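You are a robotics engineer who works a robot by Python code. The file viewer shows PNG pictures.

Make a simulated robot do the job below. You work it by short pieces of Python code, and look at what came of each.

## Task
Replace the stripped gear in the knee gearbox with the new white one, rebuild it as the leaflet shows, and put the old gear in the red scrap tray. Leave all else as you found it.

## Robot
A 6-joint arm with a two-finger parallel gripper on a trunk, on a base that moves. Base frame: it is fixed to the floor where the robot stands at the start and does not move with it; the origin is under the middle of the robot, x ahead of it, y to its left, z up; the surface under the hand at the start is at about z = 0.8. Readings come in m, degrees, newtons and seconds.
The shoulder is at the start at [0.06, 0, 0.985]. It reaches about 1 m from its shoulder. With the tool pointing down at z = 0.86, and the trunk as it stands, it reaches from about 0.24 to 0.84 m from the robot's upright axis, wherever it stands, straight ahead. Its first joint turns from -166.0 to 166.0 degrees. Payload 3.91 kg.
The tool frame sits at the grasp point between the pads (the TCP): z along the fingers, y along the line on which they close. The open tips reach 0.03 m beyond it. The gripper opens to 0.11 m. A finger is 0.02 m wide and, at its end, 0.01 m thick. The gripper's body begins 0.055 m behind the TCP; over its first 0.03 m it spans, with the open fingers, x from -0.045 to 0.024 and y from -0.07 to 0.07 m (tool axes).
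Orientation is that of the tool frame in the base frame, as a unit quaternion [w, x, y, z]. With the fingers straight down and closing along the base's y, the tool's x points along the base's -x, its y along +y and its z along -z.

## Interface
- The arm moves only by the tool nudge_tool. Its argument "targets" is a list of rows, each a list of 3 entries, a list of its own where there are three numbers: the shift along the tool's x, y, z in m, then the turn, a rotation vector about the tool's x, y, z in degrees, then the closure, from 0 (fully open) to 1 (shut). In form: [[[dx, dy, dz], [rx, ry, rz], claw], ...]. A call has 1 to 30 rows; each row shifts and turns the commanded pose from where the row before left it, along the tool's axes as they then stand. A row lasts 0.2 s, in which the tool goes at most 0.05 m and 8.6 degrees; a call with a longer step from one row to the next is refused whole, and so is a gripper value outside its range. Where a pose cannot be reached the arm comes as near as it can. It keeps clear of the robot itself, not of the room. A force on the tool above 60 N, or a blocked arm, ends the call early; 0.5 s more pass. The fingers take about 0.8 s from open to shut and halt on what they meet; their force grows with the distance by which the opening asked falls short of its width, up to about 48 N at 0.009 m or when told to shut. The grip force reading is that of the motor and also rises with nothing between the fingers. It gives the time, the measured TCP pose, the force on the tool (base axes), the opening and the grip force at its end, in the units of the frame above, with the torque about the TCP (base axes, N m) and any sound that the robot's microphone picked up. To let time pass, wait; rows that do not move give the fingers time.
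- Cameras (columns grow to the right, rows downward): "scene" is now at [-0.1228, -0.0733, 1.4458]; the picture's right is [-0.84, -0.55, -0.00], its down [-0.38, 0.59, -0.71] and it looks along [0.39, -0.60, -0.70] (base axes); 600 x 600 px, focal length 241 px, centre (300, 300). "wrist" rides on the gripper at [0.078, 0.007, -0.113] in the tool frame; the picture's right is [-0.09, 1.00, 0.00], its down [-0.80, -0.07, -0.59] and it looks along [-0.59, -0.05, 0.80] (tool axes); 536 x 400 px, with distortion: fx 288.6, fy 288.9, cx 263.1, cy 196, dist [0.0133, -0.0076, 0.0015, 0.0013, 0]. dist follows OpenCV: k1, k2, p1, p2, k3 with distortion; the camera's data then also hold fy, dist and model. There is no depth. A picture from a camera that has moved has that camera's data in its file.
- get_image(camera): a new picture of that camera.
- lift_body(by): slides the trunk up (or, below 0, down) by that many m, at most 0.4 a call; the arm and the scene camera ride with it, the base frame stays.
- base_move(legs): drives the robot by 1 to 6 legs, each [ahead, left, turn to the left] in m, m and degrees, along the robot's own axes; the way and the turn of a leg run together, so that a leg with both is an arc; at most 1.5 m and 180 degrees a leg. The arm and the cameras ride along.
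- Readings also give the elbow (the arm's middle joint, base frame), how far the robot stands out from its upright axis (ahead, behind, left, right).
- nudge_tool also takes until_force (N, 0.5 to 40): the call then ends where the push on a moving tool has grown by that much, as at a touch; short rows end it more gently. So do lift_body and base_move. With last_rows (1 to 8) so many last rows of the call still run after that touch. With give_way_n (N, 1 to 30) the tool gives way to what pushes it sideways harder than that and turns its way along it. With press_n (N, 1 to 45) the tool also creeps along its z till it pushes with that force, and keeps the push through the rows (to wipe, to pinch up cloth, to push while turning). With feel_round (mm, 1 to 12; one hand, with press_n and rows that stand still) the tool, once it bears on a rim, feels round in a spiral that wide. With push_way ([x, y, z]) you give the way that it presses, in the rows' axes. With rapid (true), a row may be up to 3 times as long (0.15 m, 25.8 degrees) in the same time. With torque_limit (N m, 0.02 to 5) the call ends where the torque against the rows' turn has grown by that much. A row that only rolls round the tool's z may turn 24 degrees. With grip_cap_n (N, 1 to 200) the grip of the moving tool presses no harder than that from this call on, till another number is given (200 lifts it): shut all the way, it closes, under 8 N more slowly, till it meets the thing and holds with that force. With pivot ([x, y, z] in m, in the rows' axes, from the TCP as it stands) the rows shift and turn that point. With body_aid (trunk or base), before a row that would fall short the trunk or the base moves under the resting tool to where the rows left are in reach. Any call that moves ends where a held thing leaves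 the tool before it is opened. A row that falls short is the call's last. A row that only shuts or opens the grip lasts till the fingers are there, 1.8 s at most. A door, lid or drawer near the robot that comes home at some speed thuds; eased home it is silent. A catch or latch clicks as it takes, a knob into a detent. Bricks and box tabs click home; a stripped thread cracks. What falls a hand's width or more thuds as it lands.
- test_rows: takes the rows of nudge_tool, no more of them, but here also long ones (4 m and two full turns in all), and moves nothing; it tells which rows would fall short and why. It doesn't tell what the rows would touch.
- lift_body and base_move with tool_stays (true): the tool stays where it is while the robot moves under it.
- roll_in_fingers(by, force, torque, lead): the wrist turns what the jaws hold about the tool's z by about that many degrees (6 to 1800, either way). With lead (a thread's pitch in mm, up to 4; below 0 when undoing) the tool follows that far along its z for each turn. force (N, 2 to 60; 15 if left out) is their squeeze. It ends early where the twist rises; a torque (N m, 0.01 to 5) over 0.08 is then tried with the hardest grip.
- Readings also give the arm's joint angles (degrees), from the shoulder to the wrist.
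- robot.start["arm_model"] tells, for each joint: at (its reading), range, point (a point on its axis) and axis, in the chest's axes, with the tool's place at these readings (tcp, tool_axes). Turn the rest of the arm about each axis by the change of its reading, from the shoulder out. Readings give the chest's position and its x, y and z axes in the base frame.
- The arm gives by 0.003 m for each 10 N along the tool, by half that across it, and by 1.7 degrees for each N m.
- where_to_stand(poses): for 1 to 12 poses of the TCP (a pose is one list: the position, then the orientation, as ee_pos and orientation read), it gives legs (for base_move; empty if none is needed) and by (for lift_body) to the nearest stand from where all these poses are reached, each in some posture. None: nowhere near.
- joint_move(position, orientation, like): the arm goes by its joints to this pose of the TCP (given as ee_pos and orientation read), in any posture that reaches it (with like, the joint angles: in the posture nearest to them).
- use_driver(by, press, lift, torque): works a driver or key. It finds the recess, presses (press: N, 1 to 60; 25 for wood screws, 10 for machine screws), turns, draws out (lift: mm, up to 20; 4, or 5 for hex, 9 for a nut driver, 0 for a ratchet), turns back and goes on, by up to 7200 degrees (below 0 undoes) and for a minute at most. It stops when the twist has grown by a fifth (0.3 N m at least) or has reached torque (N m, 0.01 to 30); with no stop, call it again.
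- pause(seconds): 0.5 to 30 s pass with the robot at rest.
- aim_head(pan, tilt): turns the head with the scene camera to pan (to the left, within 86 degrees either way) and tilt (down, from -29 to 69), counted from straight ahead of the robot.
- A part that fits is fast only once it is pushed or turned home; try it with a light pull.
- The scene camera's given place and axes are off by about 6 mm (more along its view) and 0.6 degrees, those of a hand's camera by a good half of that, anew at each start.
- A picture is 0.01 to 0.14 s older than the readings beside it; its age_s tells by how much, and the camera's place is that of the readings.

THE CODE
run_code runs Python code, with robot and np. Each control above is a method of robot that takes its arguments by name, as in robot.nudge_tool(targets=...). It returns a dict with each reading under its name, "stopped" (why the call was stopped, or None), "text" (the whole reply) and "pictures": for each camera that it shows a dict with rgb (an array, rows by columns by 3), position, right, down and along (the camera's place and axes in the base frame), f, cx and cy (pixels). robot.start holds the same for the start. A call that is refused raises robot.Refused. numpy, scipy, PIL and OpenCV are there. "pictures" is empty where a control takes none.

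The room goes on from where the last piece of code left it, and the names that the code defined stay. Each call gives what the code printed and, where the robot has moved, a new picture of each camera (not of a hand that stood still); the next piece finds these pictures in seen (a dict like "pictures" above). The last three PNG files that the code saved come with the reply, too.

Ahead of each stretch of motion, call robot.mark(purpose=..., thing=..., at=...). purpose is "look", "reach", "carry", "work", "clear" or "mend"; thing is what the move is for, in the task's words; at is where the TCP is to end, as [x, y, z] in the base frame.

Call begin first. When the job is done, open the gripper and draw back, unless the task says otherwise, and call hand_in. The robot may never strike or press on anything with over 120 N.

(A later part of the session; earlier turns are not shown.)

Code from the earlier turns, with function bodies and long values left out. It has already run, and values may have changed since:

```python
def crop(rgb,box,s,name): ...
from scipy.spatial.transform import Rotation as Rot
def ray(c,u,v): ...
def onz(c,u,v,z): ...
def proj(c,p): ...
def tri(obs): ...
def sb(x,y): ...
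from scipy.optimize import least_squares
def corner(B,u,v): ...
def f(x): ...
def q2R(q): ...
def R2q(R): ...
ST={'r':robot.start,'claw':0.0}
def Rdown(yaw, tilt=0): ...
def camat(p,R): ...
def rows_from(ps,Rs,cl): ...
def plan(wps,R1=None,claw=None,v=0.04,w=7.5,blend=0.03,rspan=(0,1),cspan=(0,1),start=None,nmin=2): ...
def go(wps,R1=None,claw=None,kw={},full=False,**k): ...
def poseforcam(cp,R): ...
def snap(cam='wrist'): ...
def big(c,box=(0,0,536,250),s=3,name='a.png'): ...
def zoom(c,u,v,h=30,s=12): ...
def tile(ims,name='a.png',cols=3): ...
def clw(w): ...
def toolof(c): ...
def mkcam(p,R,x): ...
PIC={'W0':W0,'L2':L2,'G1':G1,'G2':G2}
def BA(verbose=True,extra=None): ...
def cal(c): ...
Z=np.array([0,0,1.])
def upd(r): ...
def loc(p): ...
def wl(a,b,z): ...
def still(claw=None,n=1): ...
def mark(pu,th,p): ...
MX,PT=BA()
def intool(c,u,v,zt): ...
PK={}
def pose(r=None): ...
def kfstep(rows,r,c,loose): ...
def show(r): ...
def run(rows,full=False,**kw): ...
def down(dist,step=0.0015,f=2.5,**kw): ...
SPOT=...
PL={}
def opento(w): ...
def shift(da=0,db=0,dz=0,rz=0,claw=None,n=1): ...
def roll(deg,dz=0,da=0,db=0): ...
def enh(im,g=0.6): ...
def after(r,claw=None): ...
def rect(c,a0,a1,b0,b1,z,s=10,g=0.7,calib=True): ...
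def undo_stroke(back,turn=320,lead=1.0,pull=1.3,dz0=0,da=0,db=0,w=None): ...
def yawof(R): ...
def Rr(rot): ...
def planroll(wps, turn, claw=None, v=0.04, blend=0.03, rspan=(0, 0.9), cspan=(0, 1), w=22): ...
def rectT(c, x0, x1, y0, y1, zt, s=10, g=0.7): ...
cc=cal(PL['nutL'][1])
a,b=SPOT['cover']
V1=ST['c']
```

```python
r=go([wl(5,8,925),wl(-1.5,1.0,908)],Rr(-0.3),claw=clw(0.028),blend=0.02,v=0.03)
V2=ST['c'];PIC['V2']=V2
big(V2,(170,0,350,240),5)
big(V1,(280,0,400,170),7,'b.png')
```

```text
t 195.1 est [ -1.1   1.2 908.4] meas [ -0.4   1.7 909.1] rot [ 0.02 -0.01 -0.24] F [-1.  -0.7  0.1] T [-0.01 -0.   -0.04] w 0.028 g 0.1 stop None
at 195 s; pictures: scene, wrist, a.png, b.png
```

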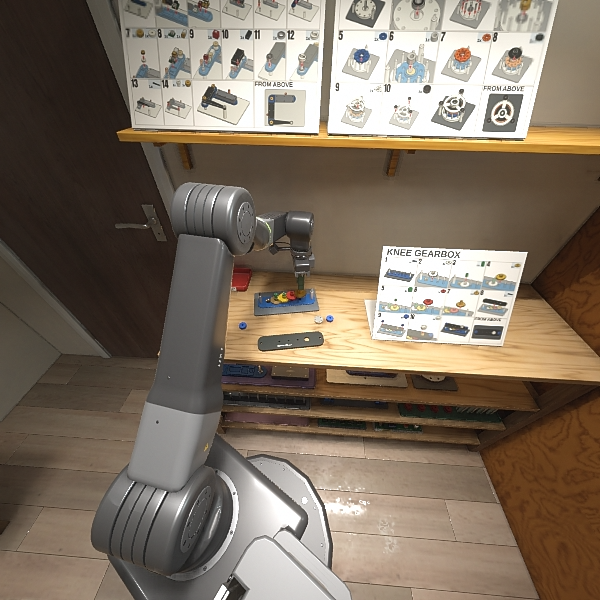

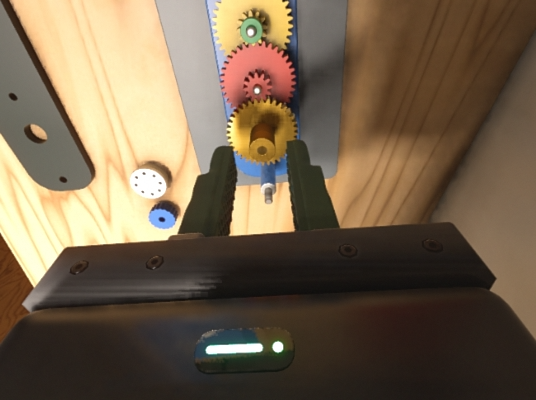

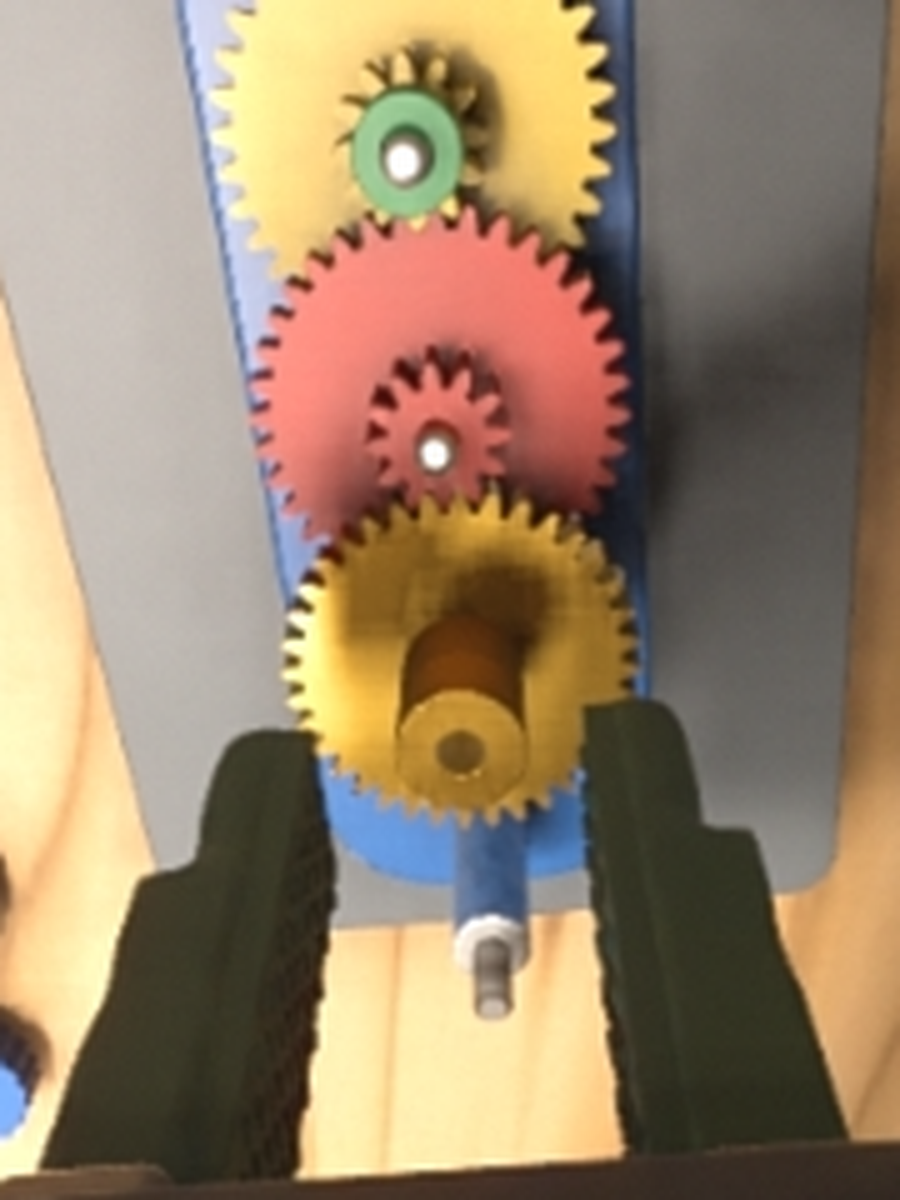

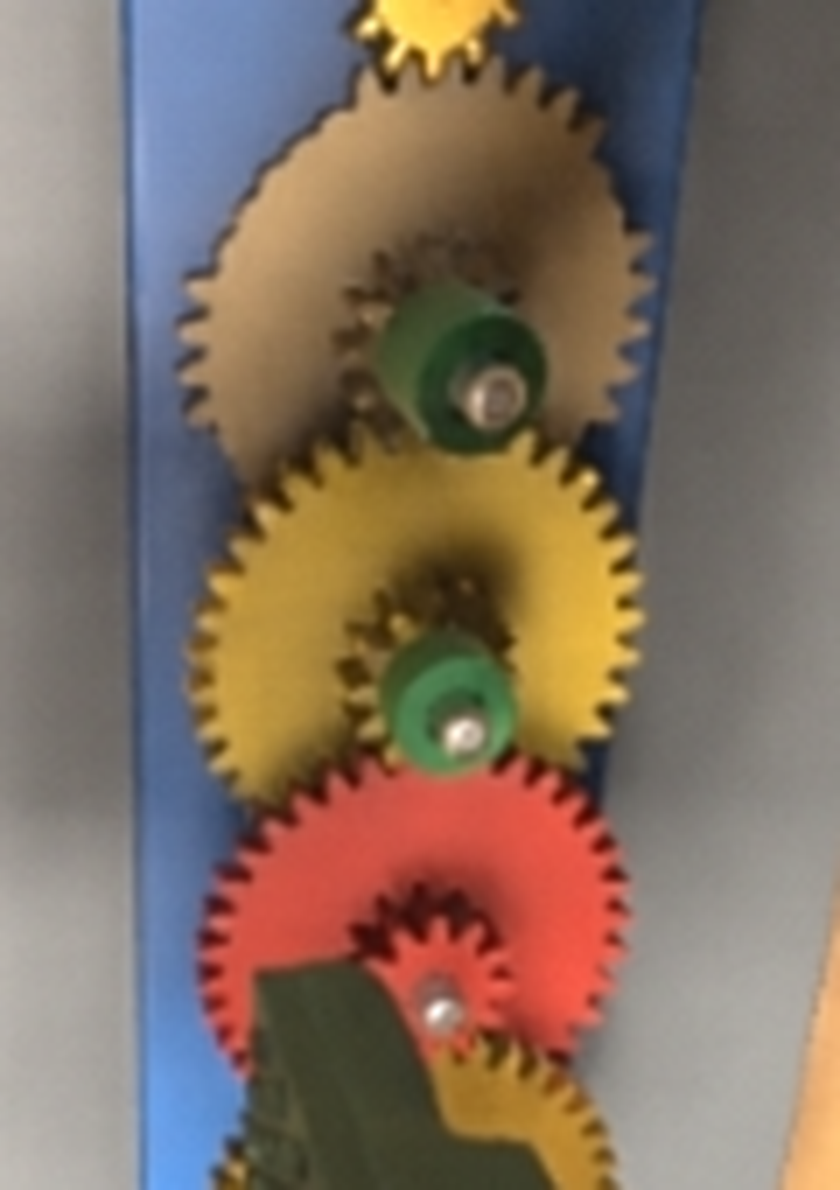

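```python
def calk(c):
    d=mkcam(*c['kf'],MX);d['rgb']=c['rgb'];return d
k1,k2=calk(V1),calk(V2)
for n,o1,o2 in (('S2',(345.6,104.5),(250.1,31.5)),('S3',(342.5,144.2),(256.5,90.1)),('short top',(344.5,101.8),(250.7,29.9)),('red pin top',(342.4,141),(257.1,86.9))):
    p,e_=tri([(k1,*o1),(k2,*o2)]);print(n,loc(p),e_)
def zon(cc,u,v,a,b):
    o,d=ray(cc,u,v);q=wl(a,b,0);t=((q-o)[:2]@d[:2])/(d[:2]@d[:2]);return loc(o+t*d)
print('S1',loc(onz(k1,350.2,56.4,0.8535)),'long top',zon(k1,348.2,54.1,88.3,1))
print('hub',zon(k2,261.3,149.9,-1.6,1),'stud',zon(k2,268.1,200.9,-46.2,1),'post top',zon(k2,267.7,188.5,-46.2,1))
def circfit(cc,pix,a=None,b=None,r=None,z0=0.83):
    def f(x):
        P_=np.array([loc(onz(cc,u,v,x[3]/1000))[:2] for u,v in pix]);out=list((np.linalg.norm(P_-x[:2],axis=1)-x[2])/0.3)
        if a is not None: out+=[(x[0]-a)/0.3,(x[1]-b)/0.6]
        if r is not None: out.append((x[2]-r)/0.1)
        return out
    P_=np.array([loc(onz(cc,u,v,z0))[:2] for u,v in pix])
    s=least_squares(f,[*P_.mean(0),20,z0*1000]);return np.round(s.x,2),np.round(np.abs(s.fun).max(),1)
v2=lambda L:[(x/5+169.5,y/5-.5) for x,y in L];v1=lambda L:[(x/7+279.5,y/7-.5) for x,y in L]
print('gold',circfit(k2,v2([(284,645),(300,590),(395,505),(494,492),(583,528),(640,650),(493,823),(408,812)]),-1.6,1,23.5))
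print('red',circfit(k2,v2([(252,405),(262,315),(335,232),(469,206),(566,252),(630,383),(625,440),(290,508)]),28.3,1,23.5))
print('yellow',circfit(k1,v1([(188,690),(210,575),(325,445),(590,472),(645,575),(643,655),(605,735),(215,795)]),58.3,1,23.5))
print('old',circfit(k1,v1([(180,322),(185,408),(368,68),(497,58),(604,120),(653,237),(650,330),(620,415)]),88.3,1,23.5))
```

```text
S2 [ 58.5034   1.4664 850.2932] [array([ 0.2, -0.3]), array([-0.3,  0.5])]
S3 [ 28.2671   1.0937 849.3975] [array([ 0.1, -0.2]), array([-0.1,  0.2])]
short top [ 58.7523   1.2426 845.7321] [array([ 0.2, -0.2]), array([-0.2,  0.3])]
red pin top [ 29.2972   0.6394 846.3953] [array([ 0. , -0.1]), array([-0.1,  0.1])]
S1 [ 88.9555   2.1704 853.5   ] long top [ 88.3315   0.9748 843.5562]
hub [ -1.6188   0.8117 867.1156] stud [-46.2551   0.0509 859.3185] post top [-46.2512   0.1275 843.8731]
gold (array([ -1.45,   0.32,  23.56, 843.6 ]), np.float64(1.6))
red (array([ 28.77,   0.6 ,  23.61, 833.43]), np.float64(2.5))
yellow (array([ 58.79,   1.84,  23.71, 828.22]), np.float64(2.1))
old (array([ 88.47,   1.62,  23.57, 818.34]), np.float64(1.0))
at 195 s; pictures: none, as the robot has not moved
```

```python
d=intool(V2,261.3,149.9,40.4);print(d)
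l=loc(pose()[0]);p=wl(l[0]+d[0],l[1]-(d[1]+0.25),881.5)
r=go([p],Rr(-0.3),v=0.012)
c0=ST['c']
r=run(still(1.0),grip_cap_n=22)
PK['gold']=(pose(),ST['c'])
a,b=SPOT['gold'];mark('carry','brass output gear',wl(a,b,844))
r=run(shift(dz=3,n=2)+shift(dz=24,n=5),until_force=6)
PK['gold_up']=(pose(),ST['c'])
tile([enh(zoom(c,260,135,75,3.6.__trunc__()+1),0.8) for c in (c0,PK['gold'][1],ST['c'])])
```

```text
[-0.0147  0.4732 40.4   ]
t 196.1 est [ -1.5   0.1 881.5] meas [ -2.3  -1.  881.6] rot [ 0.01 -0.01 -0.21] F [ 0.6  0.8 -0.1] T [ 0.01  0.01 -0.02] w 0.028 g 0.0 stop None
t 197.5 est [ -1.6   0.3 881.6] meas [ -1.9   1.1 881.7] rot [ 0.06  0.   -0.17] F [ 0.7  2.8 -0.6] T [ 0.04 -0.03 -0.02] w 0.0157 g 18.4 stop None
  >> mean force: [-0.64, 0.51, -0.21]
t 199.3 est [ -1.6   0.3 908.4] meas [ -1.5   0.  908. ] rot [ 0.06  0.   -0.14] F [-0.5  1.5 -1.8] T [ 0.    0.   -0.02] w 0.0156 g 18.5 stop None
at 199 s; pictures: scene, wrist, a.png
```

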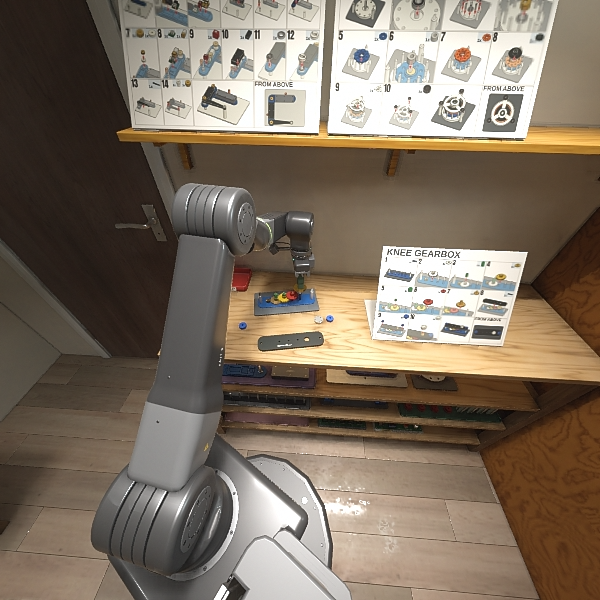

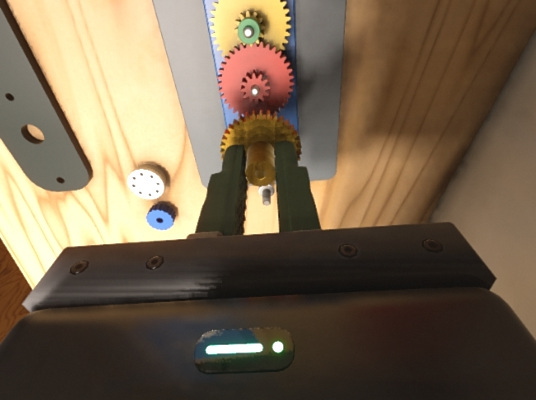

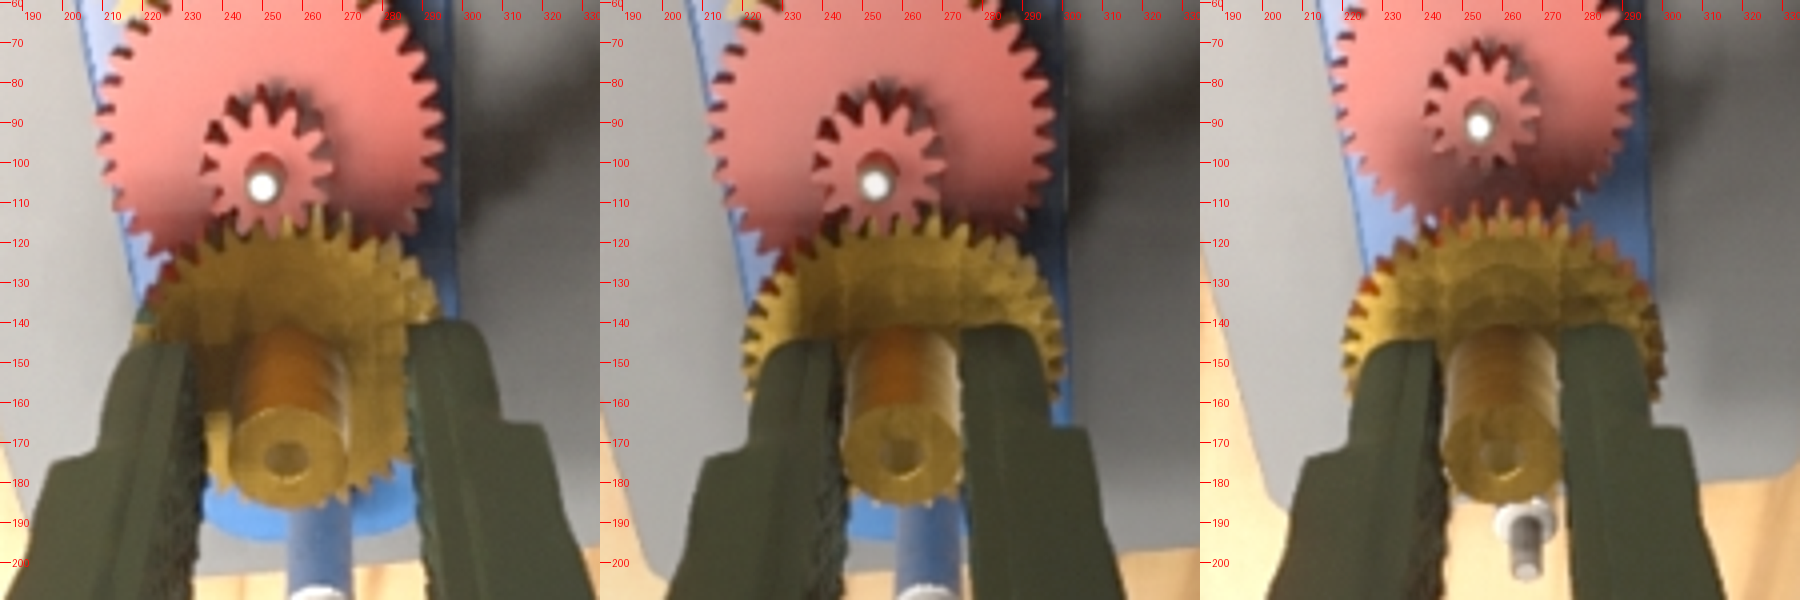

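```python
def carry_down(name,zfinal,zmid=895,rot=-0.3,margin=6):
    a,b=SPOT[name];l=loc(pose()[0])
    go([wl(l[0],l[1]+25,l[2]+4),wl(a,b,zmid),wl(a,b,zfinal+margin)],Rr(rot),v=0.035,blend=0.035)
    r=down((margin+7)/1000);PL[name]=(pose(),ST['c']);return r
r=carry_down('gold',845)
big(ST['c'],(160,60,380,240),5)
```

```text
t 200.9 est [ -4.6 107.8 850.5] meas [ -3.7 107.3 849.5] rot [-0.    0.01 -0.33] F [ 0.3 -0.1 -0.5] T [ 0.04 -0.    0.01] w 0.0156 g 18.2 stop None
t 203.1 est [ -4.7 107.8 840.4] meas [ -4.9 107.8 840.4] rot [ 0.01  0.01 -0.37] F [0.3 0.2 0. ] T [-0.02 -0.04  0.02] w 0.0156 g 18.2 stop stopped in row 9: the force on the tool changed by as much as was asked; the commanded pose now lies on the row's line, as far along as the tool got
  >> stopped in row 9: the force on the tool changed by as much as was asked; the commanded pose now lies on the row's line, as far along as the tool got
at 203 s; pictures: scene, wrist, a.png
```

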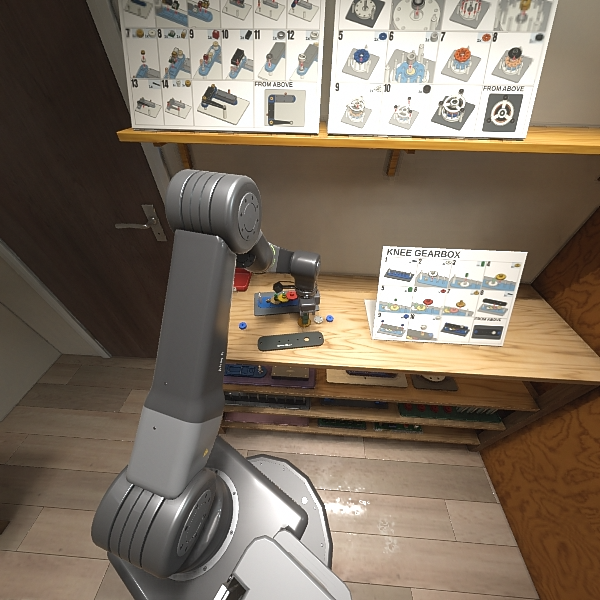

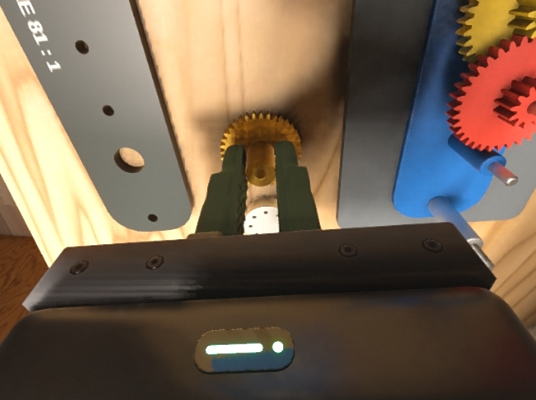

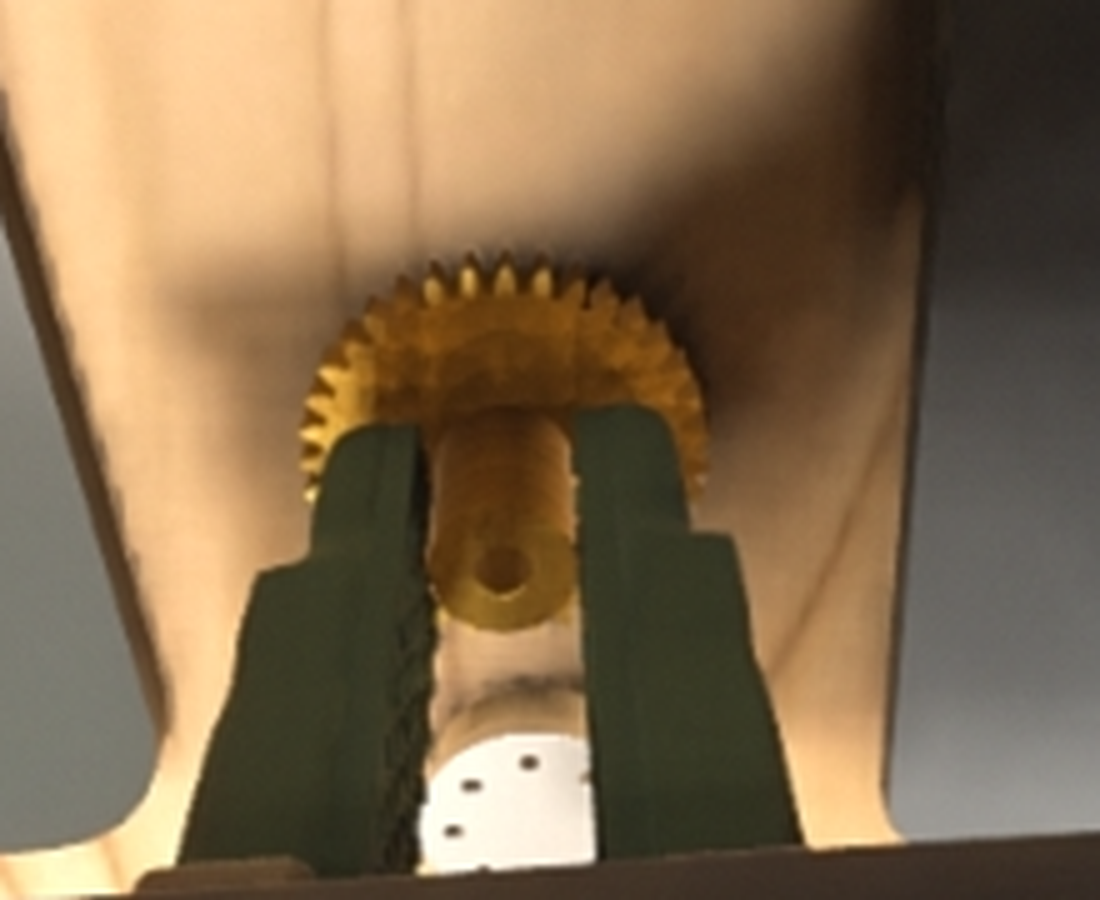

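```python
V3=ST['c'];PIC['V3']=V3
big(V3,(416,0,536,200),6)
k3=calk(V3)
```

```text
at 203 s; pictures: a.png
```

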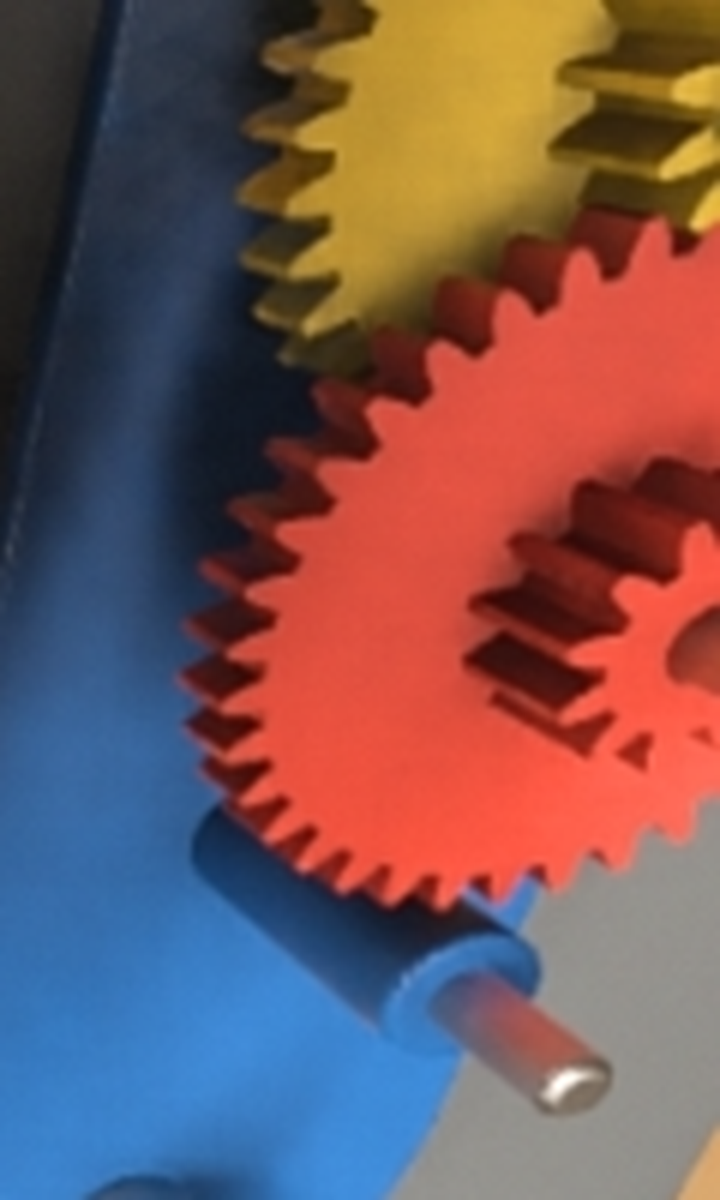

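```python
v3=lambda L:[(x/6+415.5,y/6-.5) for x,y in L]
print('S4 tip',zon(k3,*v3([(577,1090)])[0],-1.6,1),'boss top',zon(k3,*v3([(462,993)])[0],-1.6,1))
print('red top',circfit(k3,v3([(658,218),(580,250),(505,293),(433,345),(370,403),(318,467),(275,530),(247,595),(229,655),(226,712),(240,800),(300,870),(390,905),(497,900),(620,867)]),28.4,1,23.6))
print('red bot',circfit(k3,v3([(590,208),(512,238),(440,280),(373,332),(315,388),(265,448),(228,508),(200,570),(184,628),(180,680),(184,725)]),28.4,1,23.6))
print('red pin top',circfit(k3,v3([(700,522),(618,585),(572,657),(560,718),(590,755),(650,768)]),28.4,1,8.65))
print('yel top',circfit(k3,v3([(315,70),(297,138),(287,208),(290,275),(303,330)]),58.4,1,23.6))
a,b=SPOT['gold'];mark('clear','brass output gear',wl(a,b,880))
r=run(opento(0.028));PL['gold_open']=(pose(),ST['c'])
mark('reach','red gear',wl(28.4,1,871))
r=go([wl(a,b,895),wl(28.4,1,912),wl(28.4,1,893)],Rr(-0.3),claw=clw(0.030),blend=0.03)
V4=ST['c'];PIC['V4']=V4
big(V4,(170,20,350,240),5)
```

```text
S4 tip [ -1.4333   0.8712 852.4285] boss top [ -1.2017   0.6939 839.4029]
red top (array([ 28.54,   1.01,  23.63, 836.63]), np.float64(0.9))
red bot (array([ 28.42,   0.91,  23.59, 830.53]), np.float64(0.4))
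red pin top (array([ 28.56,   0.65,   8.63, 846.42]), np.float64(0.6))
yel top (array([ 58.33,   1.09,  23.6 , 827.64]), np.float64(0.4))
t 203.9 est [ -4.6 107.8 840.6] meas [ -4.4 108.  840.8] rot [ 0.02  0.02 -0.39] F [0.7 0.1 0.2] T [0.01 0.02 0.01] w 0.0285 g 0.1 stop None
  >> mean force: [-0.1, -0.01, -0.5]
t 206.0 est [ 28.2   1.3 893.2] meas [ 27.8   2.  893.4] rot [-0.05 -0.01 -0.31] F [ 0.6 -0.7 -0.7] T [-0.04 -0.    0.  ] w 0.0308 g 0.0 stop None
at 206 s; pictures: scene, wrist, a.png
```

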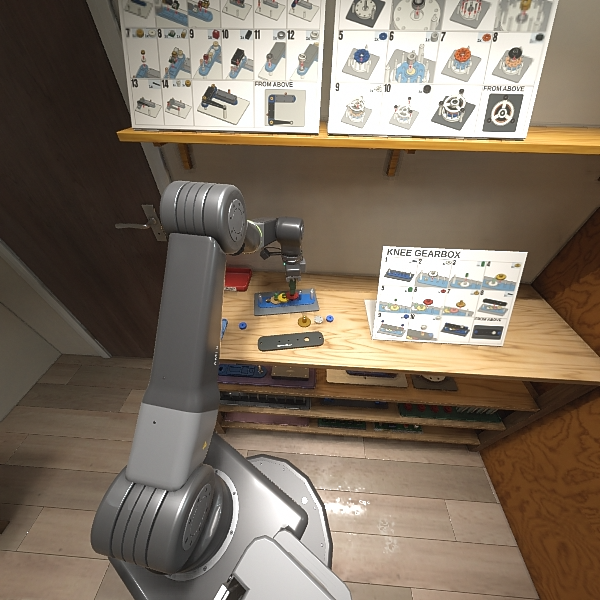

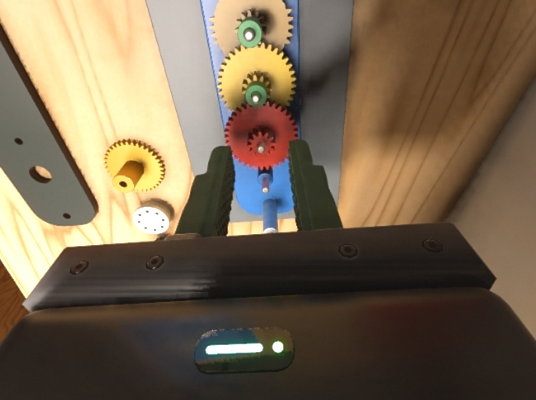

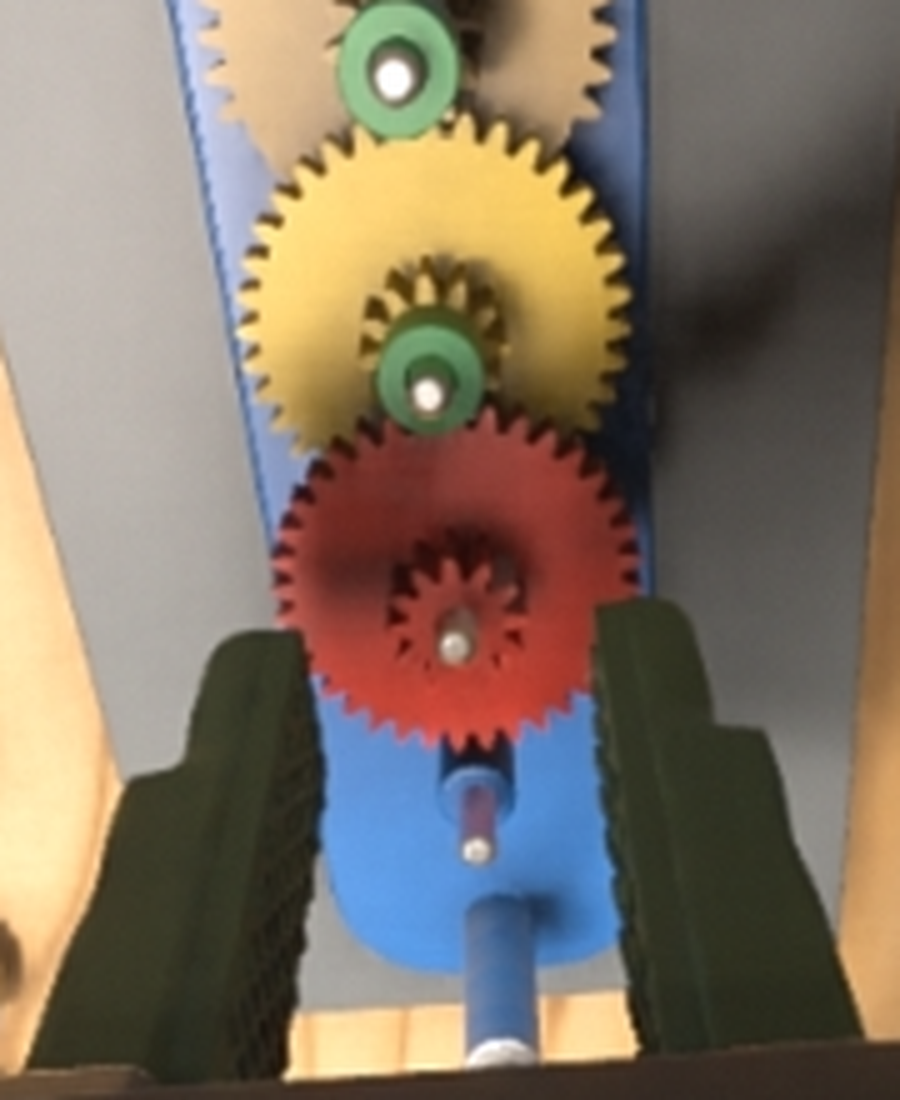

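```python
def blob(c,u,v,r=4,frac=0.55):
    g=c['rgb'].astype(float).min(2);u0,v0=int(round(u)),int(round(v))
    sub=g[v0-r:v0+r+1,u0-r:u0+r+1];lo,hi=np.percentile(sub,15),sub.max();w=np.clip(sub-(lo+frac*(hi-lo)),0,None);w=np.minimum(w,w.max()*0.5)
    yy,xx=np.mgrid[-r:r+1,-r:r+1];return u0+(w*xx).sum()/w.sum(),v0+(w*yy).sum()/w.sum()
for u,v in ((248.2,34.8),(255.2,98.5),(260.5,148.9),(265,189.4)):
    q=blob(V4,u,v);print(np.round(q,1),intool(V4,*q,40.8))
d=intool(V4,*blob(V4,260.5,148.9),40.8)
l=loc(pose()[0]);p=wl(l[0]+d[0],l[1]-(d[1]+0.25),869)
r=go([p],Rr(-0.3),v=0.012)
V5=ST['c']
big(V5,(170,20,350,240),5)
```

```text
[248.4  35.3] [60.3366  0.0395 40.8   ]
[255.1  98.6] [30.4598  0.0126 40.8   ]
[260.  148.2] [ 0.9992 -0.2252 40.8   ]
[264.4 189.5] [-29.177   -0.2781  40.8   ]
t 207.1 est [ 29.5   1.7 868.5] meas [ 30.2   2.5 867.6] rot [-0.02 -0.01 -0.32] F [1.  1.  0.5] T [ 0.04 -0.    0.02] w 0.0308 g 0.0 stop None
at 207 s; pictures: scene, wrist, a.png
```

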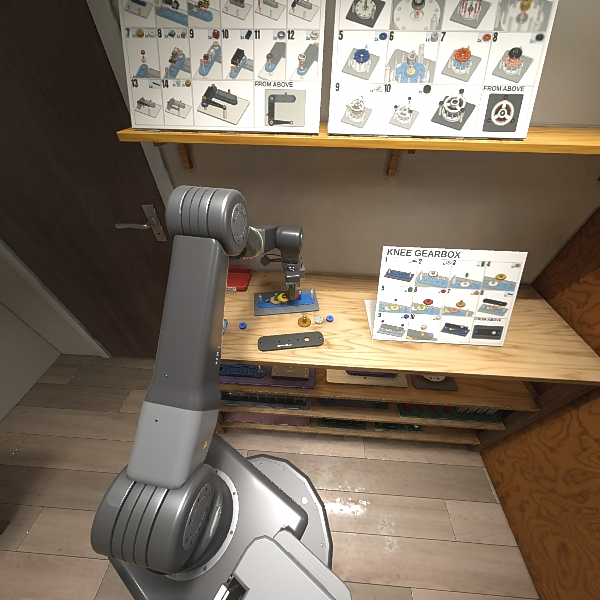

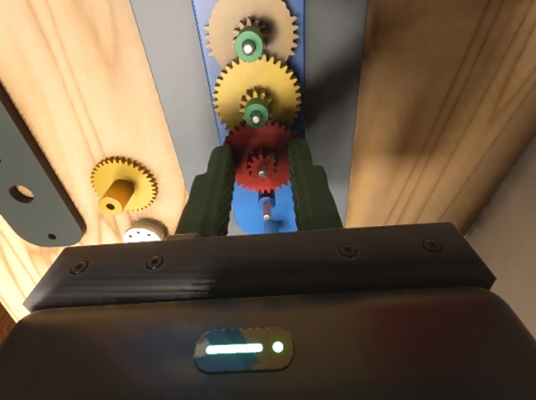

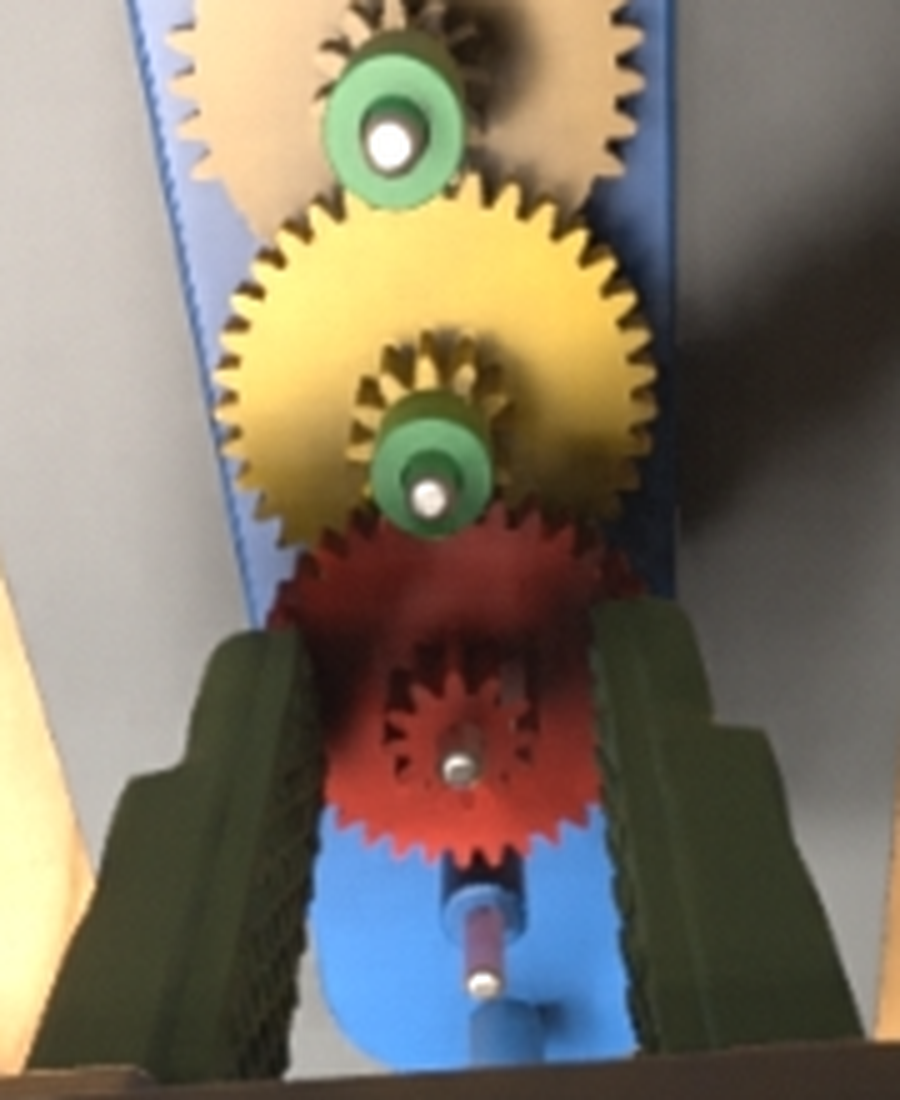

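```python
for u,v in ((247.3,48.5),(255.2,119),(261.2,172.9),(266.3,216.5)):
    q=blob(V5,u,v);print(np.round(q,1),intool(V5,*q,16.3))
r=run(still(1.0),grip_cap_n=20)
PK['red']=(pose(),ST['c'])
a,b=SPOT['red'];mark('carry','red gear',wl(a,b,837))
r=run(shift(dz=3,n=2)+shift(dz=12,n=3),until_force=5)
c1=ST['c']
tile([enh(zoom(c,258,135,75,5),0.8) for c in (PK['red'][1],ST['c'])])
```

```text
[247.4  48.6] [58.6541  0.4425 16.3   ]
[255.2 119.1] [28.6434  0.4347 16.3   ]
[260.4 172.2] [-0.7152  0.0131 16.3   ]
[265.6 215.8] [-31.0471   0.1997  16.3   ]
t 208.5 est [ 29.6   1.7 868.4] meas [ 29.9   1.8 868. ] rot [-0.    0.02 -0.33] F [ 0.8 -0.4  0.1] T [-0.01  0.01  0.  ] w 0.0135 g 19.3 stop None
  >> mean force: [0.02, -0.14, 0.07]
t 209.9 est [ 29.4   1.6 883.4] meas [ 29.    1.3 883.5] rot [-0.01  0.04 -0.35] F [ 0.3 -1.5 -0.1] T [-0.08 -0.02 -0.03] w 0.0135 g 19.1 stop None
at 210 s; pictures: scene, wrist, a.png
```

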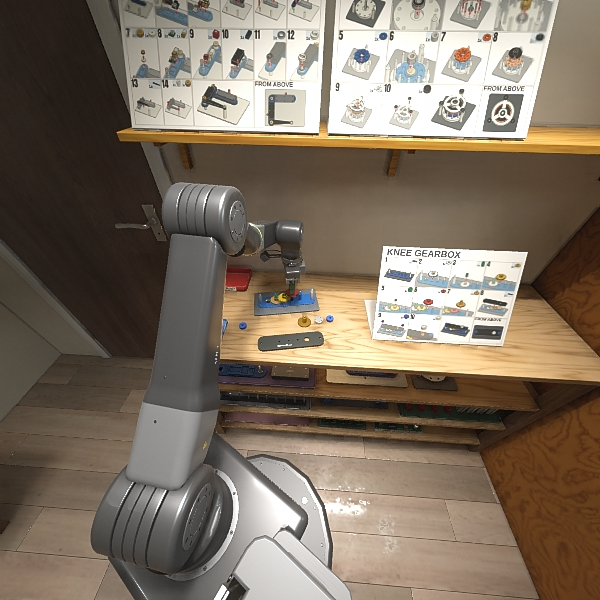

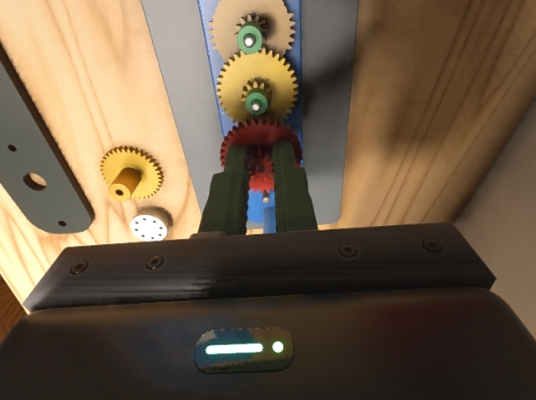

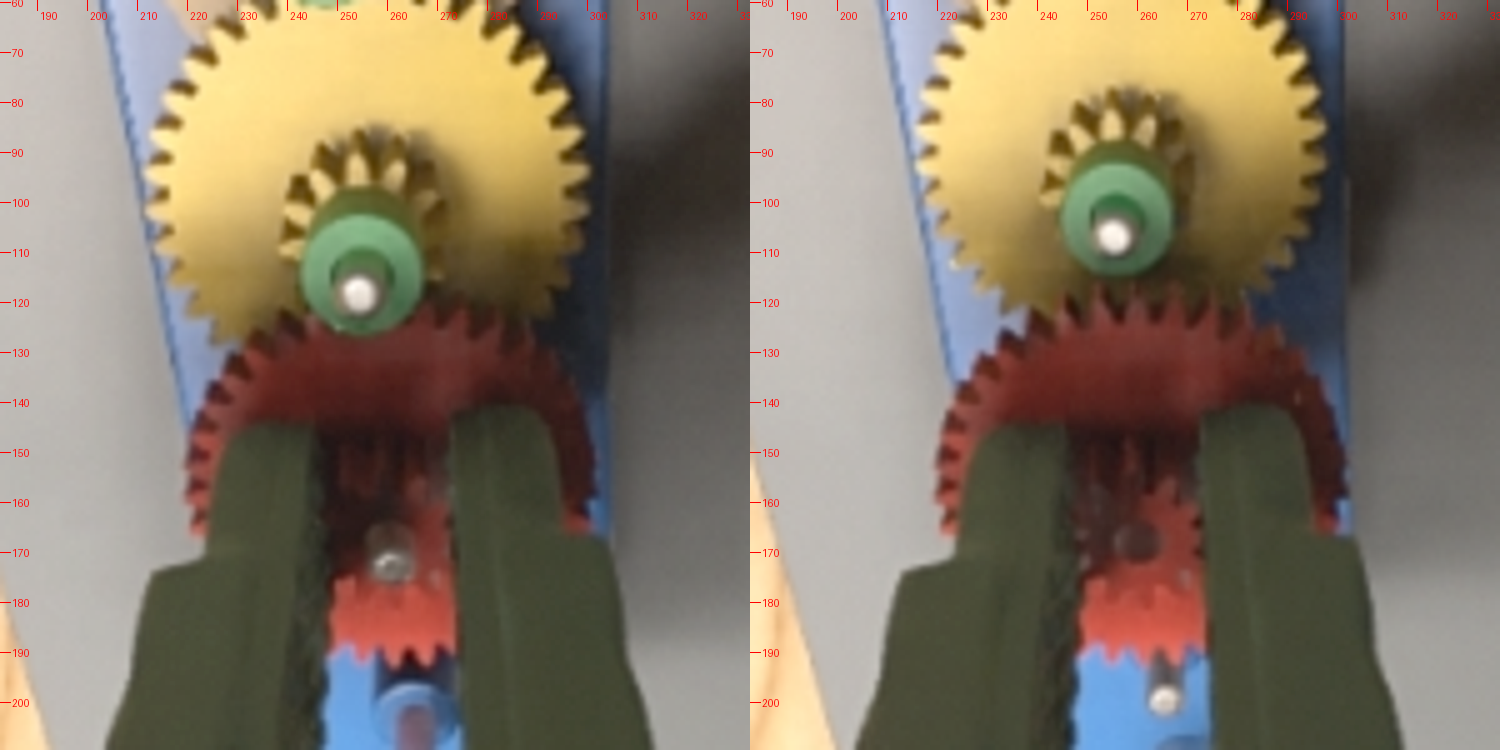

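```python
def lift_carry_down(name,up,zfinal,zmid=885,rot=-0.3,margin=4):
    a,b=SPOT[name];l=loc(pose()[0])
    rows=shift(dz=up,n=max(2,int(np.ceil(up/7))))
    p,R=pose();p1=p+Z*up/1000
    rows+=plan([wl(l[0],l[1]+22,l[2]+up+8),wl(a,b,zmid),wl(a,b,zfinal+margin)],Rr(rot),v=0.035,blend=0.035,start=(p1,R))
    run(rows)
    r=down((margin+7)/1000);PL[name]=(pose(),ST['c']);return r
r=lift_carry_down('red',13,836.3)
if r['stopped']:
    a,b=SPOT['red'];mark('clear','red gear',wl(a,b,880))
    r=run(opento(0.027));PL['red_open']=(pose(),ST['c'])
    mark('reach','short green sleeve',wl(59,1.4,869.5))
    r=go([wl(a,b,890),wl(59,1.4,910),wl(59,1.4,889)],Rr(-0.3),claw=clw(0.023),blend=0.03)
V6=ST['c'];PIC['V6']=V6
big(V6,(170,20,350,240),5)
big(PL['red'][1],(336,0,536,240),5,'b.png')
```

```text
t 212.0 est [ 49.9 107.8 840.4] meas [ 49.7 107.3 840.5] rot [ 0.01  0.03 -0.32] F [ 0.   0.5 -0.2] T [-0.02 -0.01  0.  ] w 0.0135 g 19.1 stop None
t 213.5 est [ 49.7 107.6 836.3] meas [ 49.2 107.2 836.3] rot [ 0.03  0.05 -0.34] F [0.8 0.4 0.7] T [ 0.02 -0.01 -0.01] w 0.0135 g 18.9 stop stopped in row 5: the force on the tool changed by as much as was asked; the commanded pose now lies on the row's line, as far along as the tool got
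  >> stopped in row 5: the force on the tool changed by as much as was asked; the commanded pose now lies on the row's line, as far along as the tool got
t 214.5 est [ 49.8 107.4 836.3] meas [ 50.  106.9 836.4] rot [-0.01 -0.06 -0.35] F [-0.3  0.4  0.4] T [-0.04  0.    0.01] w 0.0275 g 0.1 stop None
  >> mean force: [-0.13, 0.06, 0.28]
  (off by [-1.6  0.3 -2.3] )
t 216.2 est [ 58.    2.5 886.8] meas [ 58.    2.7 886.7] rot [-0.01 -0.08 -0.3 ] F [-0.2  0.1 -0.2] T [ 0.01 -0.02  0.01] w 0.0233 g 0.0 stop None
at 216 s; pictures: scene, wrist, a.png, b.png
```

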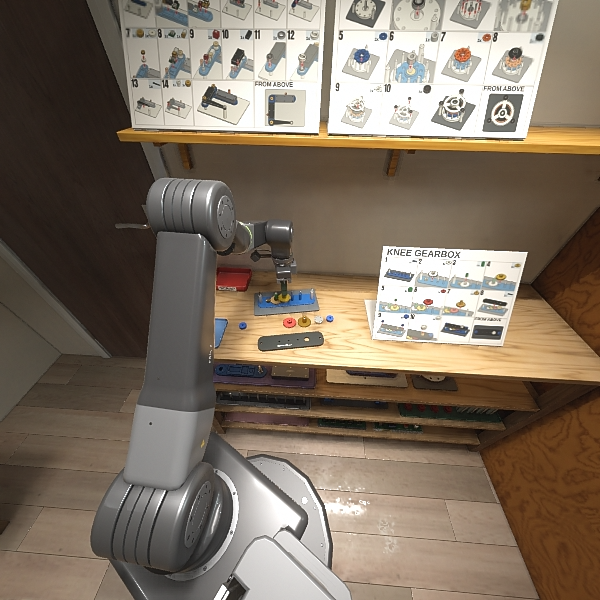

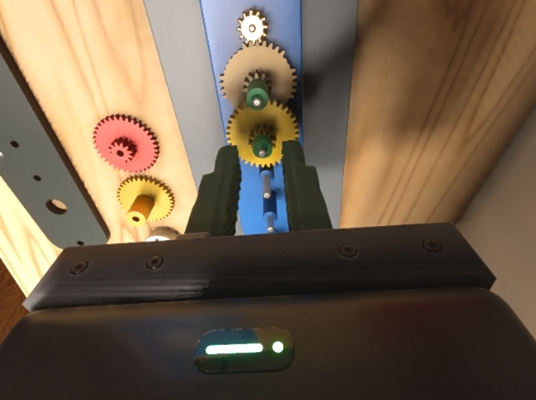

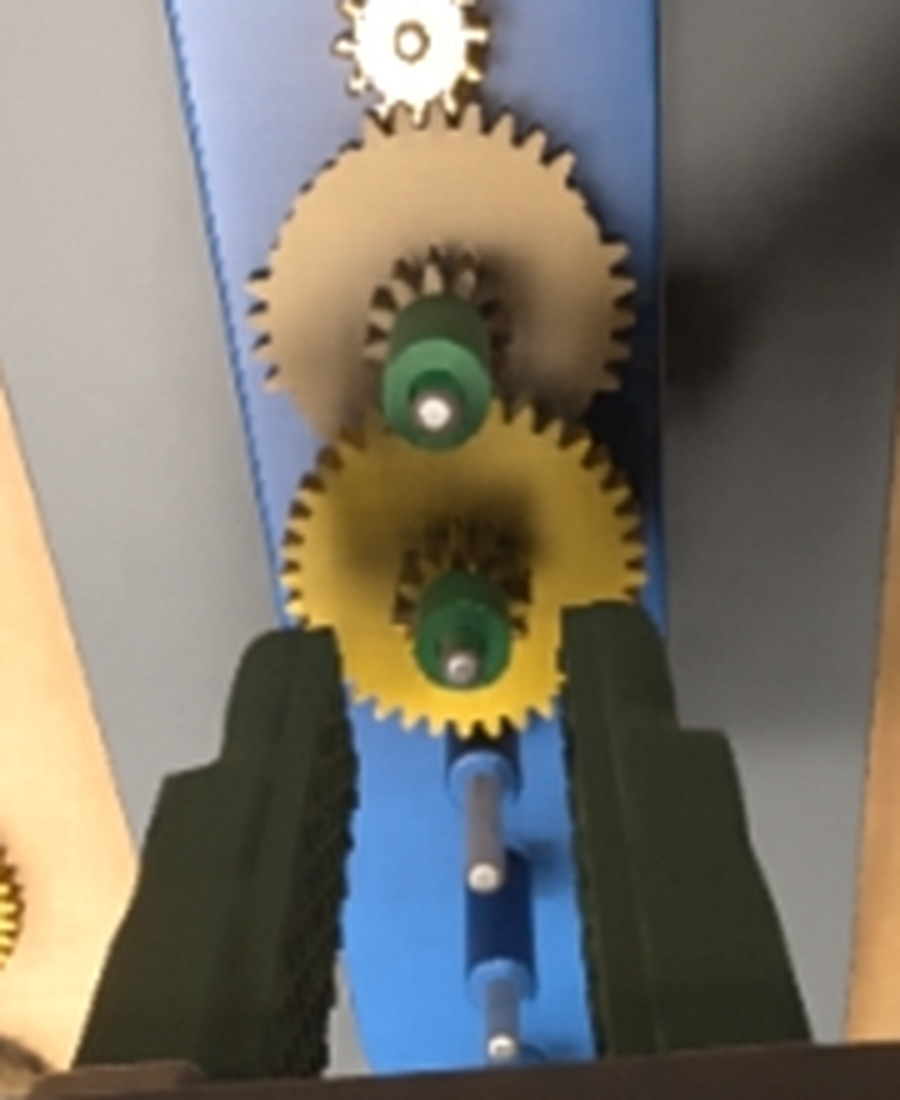

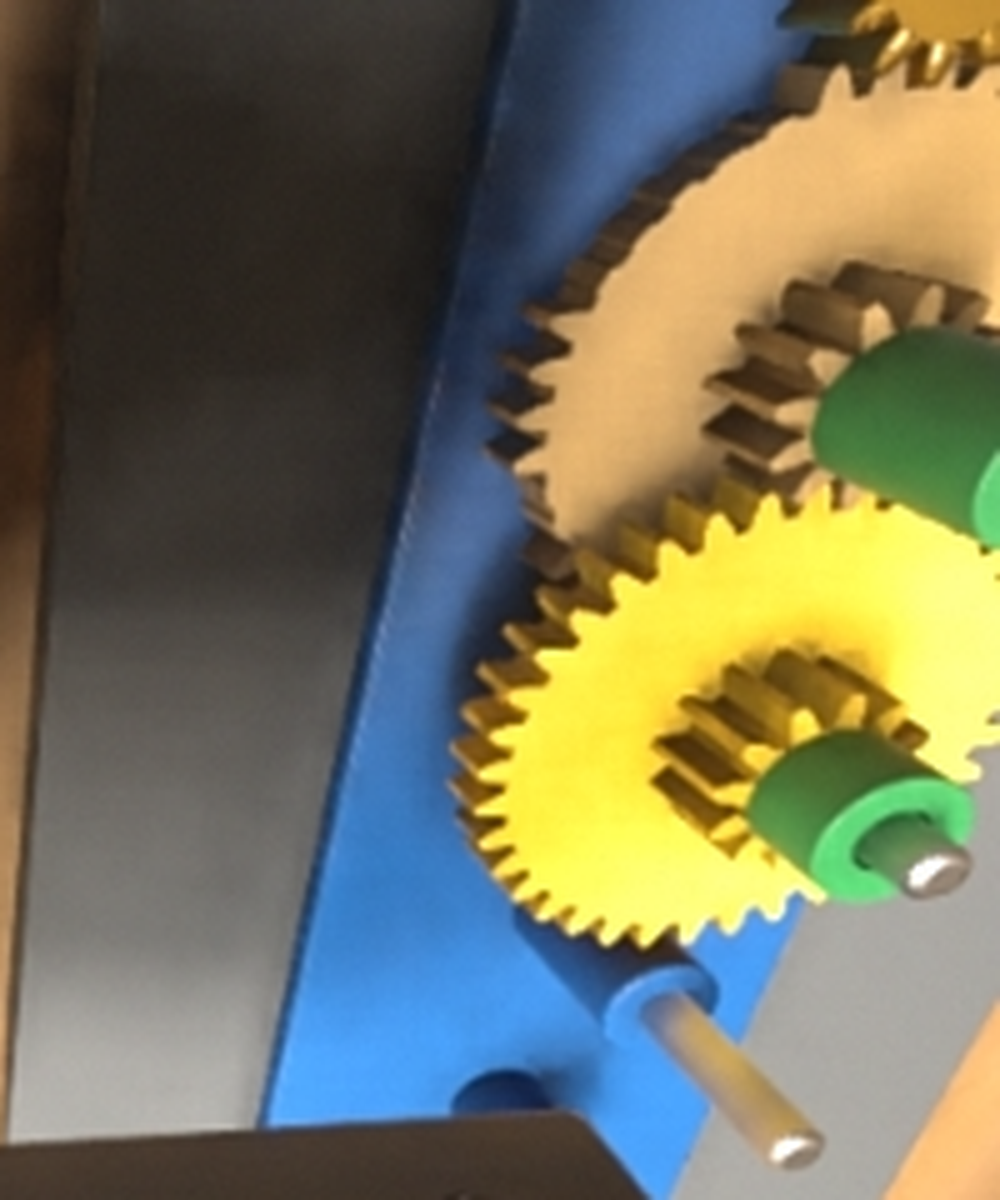

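```python
ZT=852.4
SH={1:88.6,2:58.6,3:28.6,4:-1.4}
def tipsfit(c,pix,verbose=True,tilt=None):
    # pix: {shaft:(u,v)} -> TCP in the gearbox's own frame (a,b,z) and its roll against the row of shafts
    cc=mkcam(np.zeros(3),np.eye(3),MX)
    l0=loc(c['kf'][0]);r0=yawof(c['kf'][1])
    Rt=Rr(r0).T@c['kf'][1]
    def f(x):
        R=Rot.from_euler('z',x[3],degrees=True).as_matrix()@Rt@Rot.from_rotvec([x[4],x[5],0],degrees=True).as_matrix();out=[]
        for k,uv in pix.items():
            P_=np.array([SH[k]-x[0],x[1],x[2]-ZT]) if k in SH else np.array([XP[k][0]-x[0],x[1]-XP[k][1],x[2]-XP[k][2]])
            out+=list((proj(cc,R.T@P_/1000)-uv)/0.3)
        return out+[(x[2]-l0[2])/0.8,(x[3]-r0-0.2)/0.3,x[4]/0.1,x[5]/0.1]
    s=least_squares(f,[l0[0],l0[1]-1,l0[2],r0,0,0])
    if verbose: print('hand in box frame',np.round(s.x[:4],2),'kf',np.round(l0,1),'res',np.round(s.fun[:-4]*0.3,1))
    return s.x[:4]
XP={}
def autotips(c,ks,r=4):
    cc=calk(c);return {k:blob(c,*proj(cc,wl(SH[k],1.2,ZT)),r=r) for k in ks}
def refine(c,pix): return {k:blob(c,*v,r=3) for k,v in pix.items()}
for c in (V4,V5,V6):
    px=refine(c,autotips(c,(1,2,3,4)));print({k:np.round(v,1).tolist() for k,v in px.items()});h=tipsfit(c,px)
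def toward(h,a,b,z):
    # world point that brings the hand from h (box frame, seen) to (a,b,z) in the box frame
    l=loc(pose()[0]);return wl(l[0]+a-h[0],l[1]+b-h[1],l[2]+z-h[2])
YB=-0.1
r=go([toward(h,SH[2],YB,870)],Rr(-0.3),v=0.010)
V7=ST['c'];h=tipsfit(V7,refine(V7,autotips(V7,(1,2,3))))
big(V7,(170,20,350,240),5)
```

```text
{1: [248.3, 35.5], 2: [255.1, 98.6], 3: [259.9, 148.1], 4: [264.3, 189.4]}
hand in box frame [ 28.42  -0.22 894.27  -0.21] kf [ 28.2   1.3 893.2] res [ 0.  -0.1 -0.2 -0.2  0.2  0.5  0.  -0.1]
{1: [247.3, 48.3], 2: [255.2, 118.9], 3: [260.4, 172.2], 4: [265.6, 215.8]}
hand in box frame [ 29.92   0.19 869.18  -0.19] kf [ 29.5   1.7 868.5] res [ 0.  -0.  -0.3 -0.2  0.4  0.5 -0.2 -0.2]
{1: [256.3, 101.9], 2: [260.8, 152.4], 3: [265.7, 194.5], 4: [269.1, 228.3]}
hand in box frame [ 58.2    0.51 888.15  -0.17] kf [ 58.    2.5 886.8] res [-0.3 -0.3  0.5  0.4 -0.1 -0.2 -0.   0.3]
t 217.4 est [ 58.7   1.9 869.4] meas [ 59.    1.9 870.2] rot [-0.02 -0.08 -0.29] F [-0.6 -0.1  0.1] T [ 0.01 -0.02 -0.04] w 0.0233 g 0.0 stop None
hand in box frame [ 58.63   0.08 870.1   -0.09] kf [ 58.7   1.9 869.4] res [-0.1 -0.1  0.3 -0.  -0.1  0.2]
at 217 s; pictures: scene, wrist, a.png
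```

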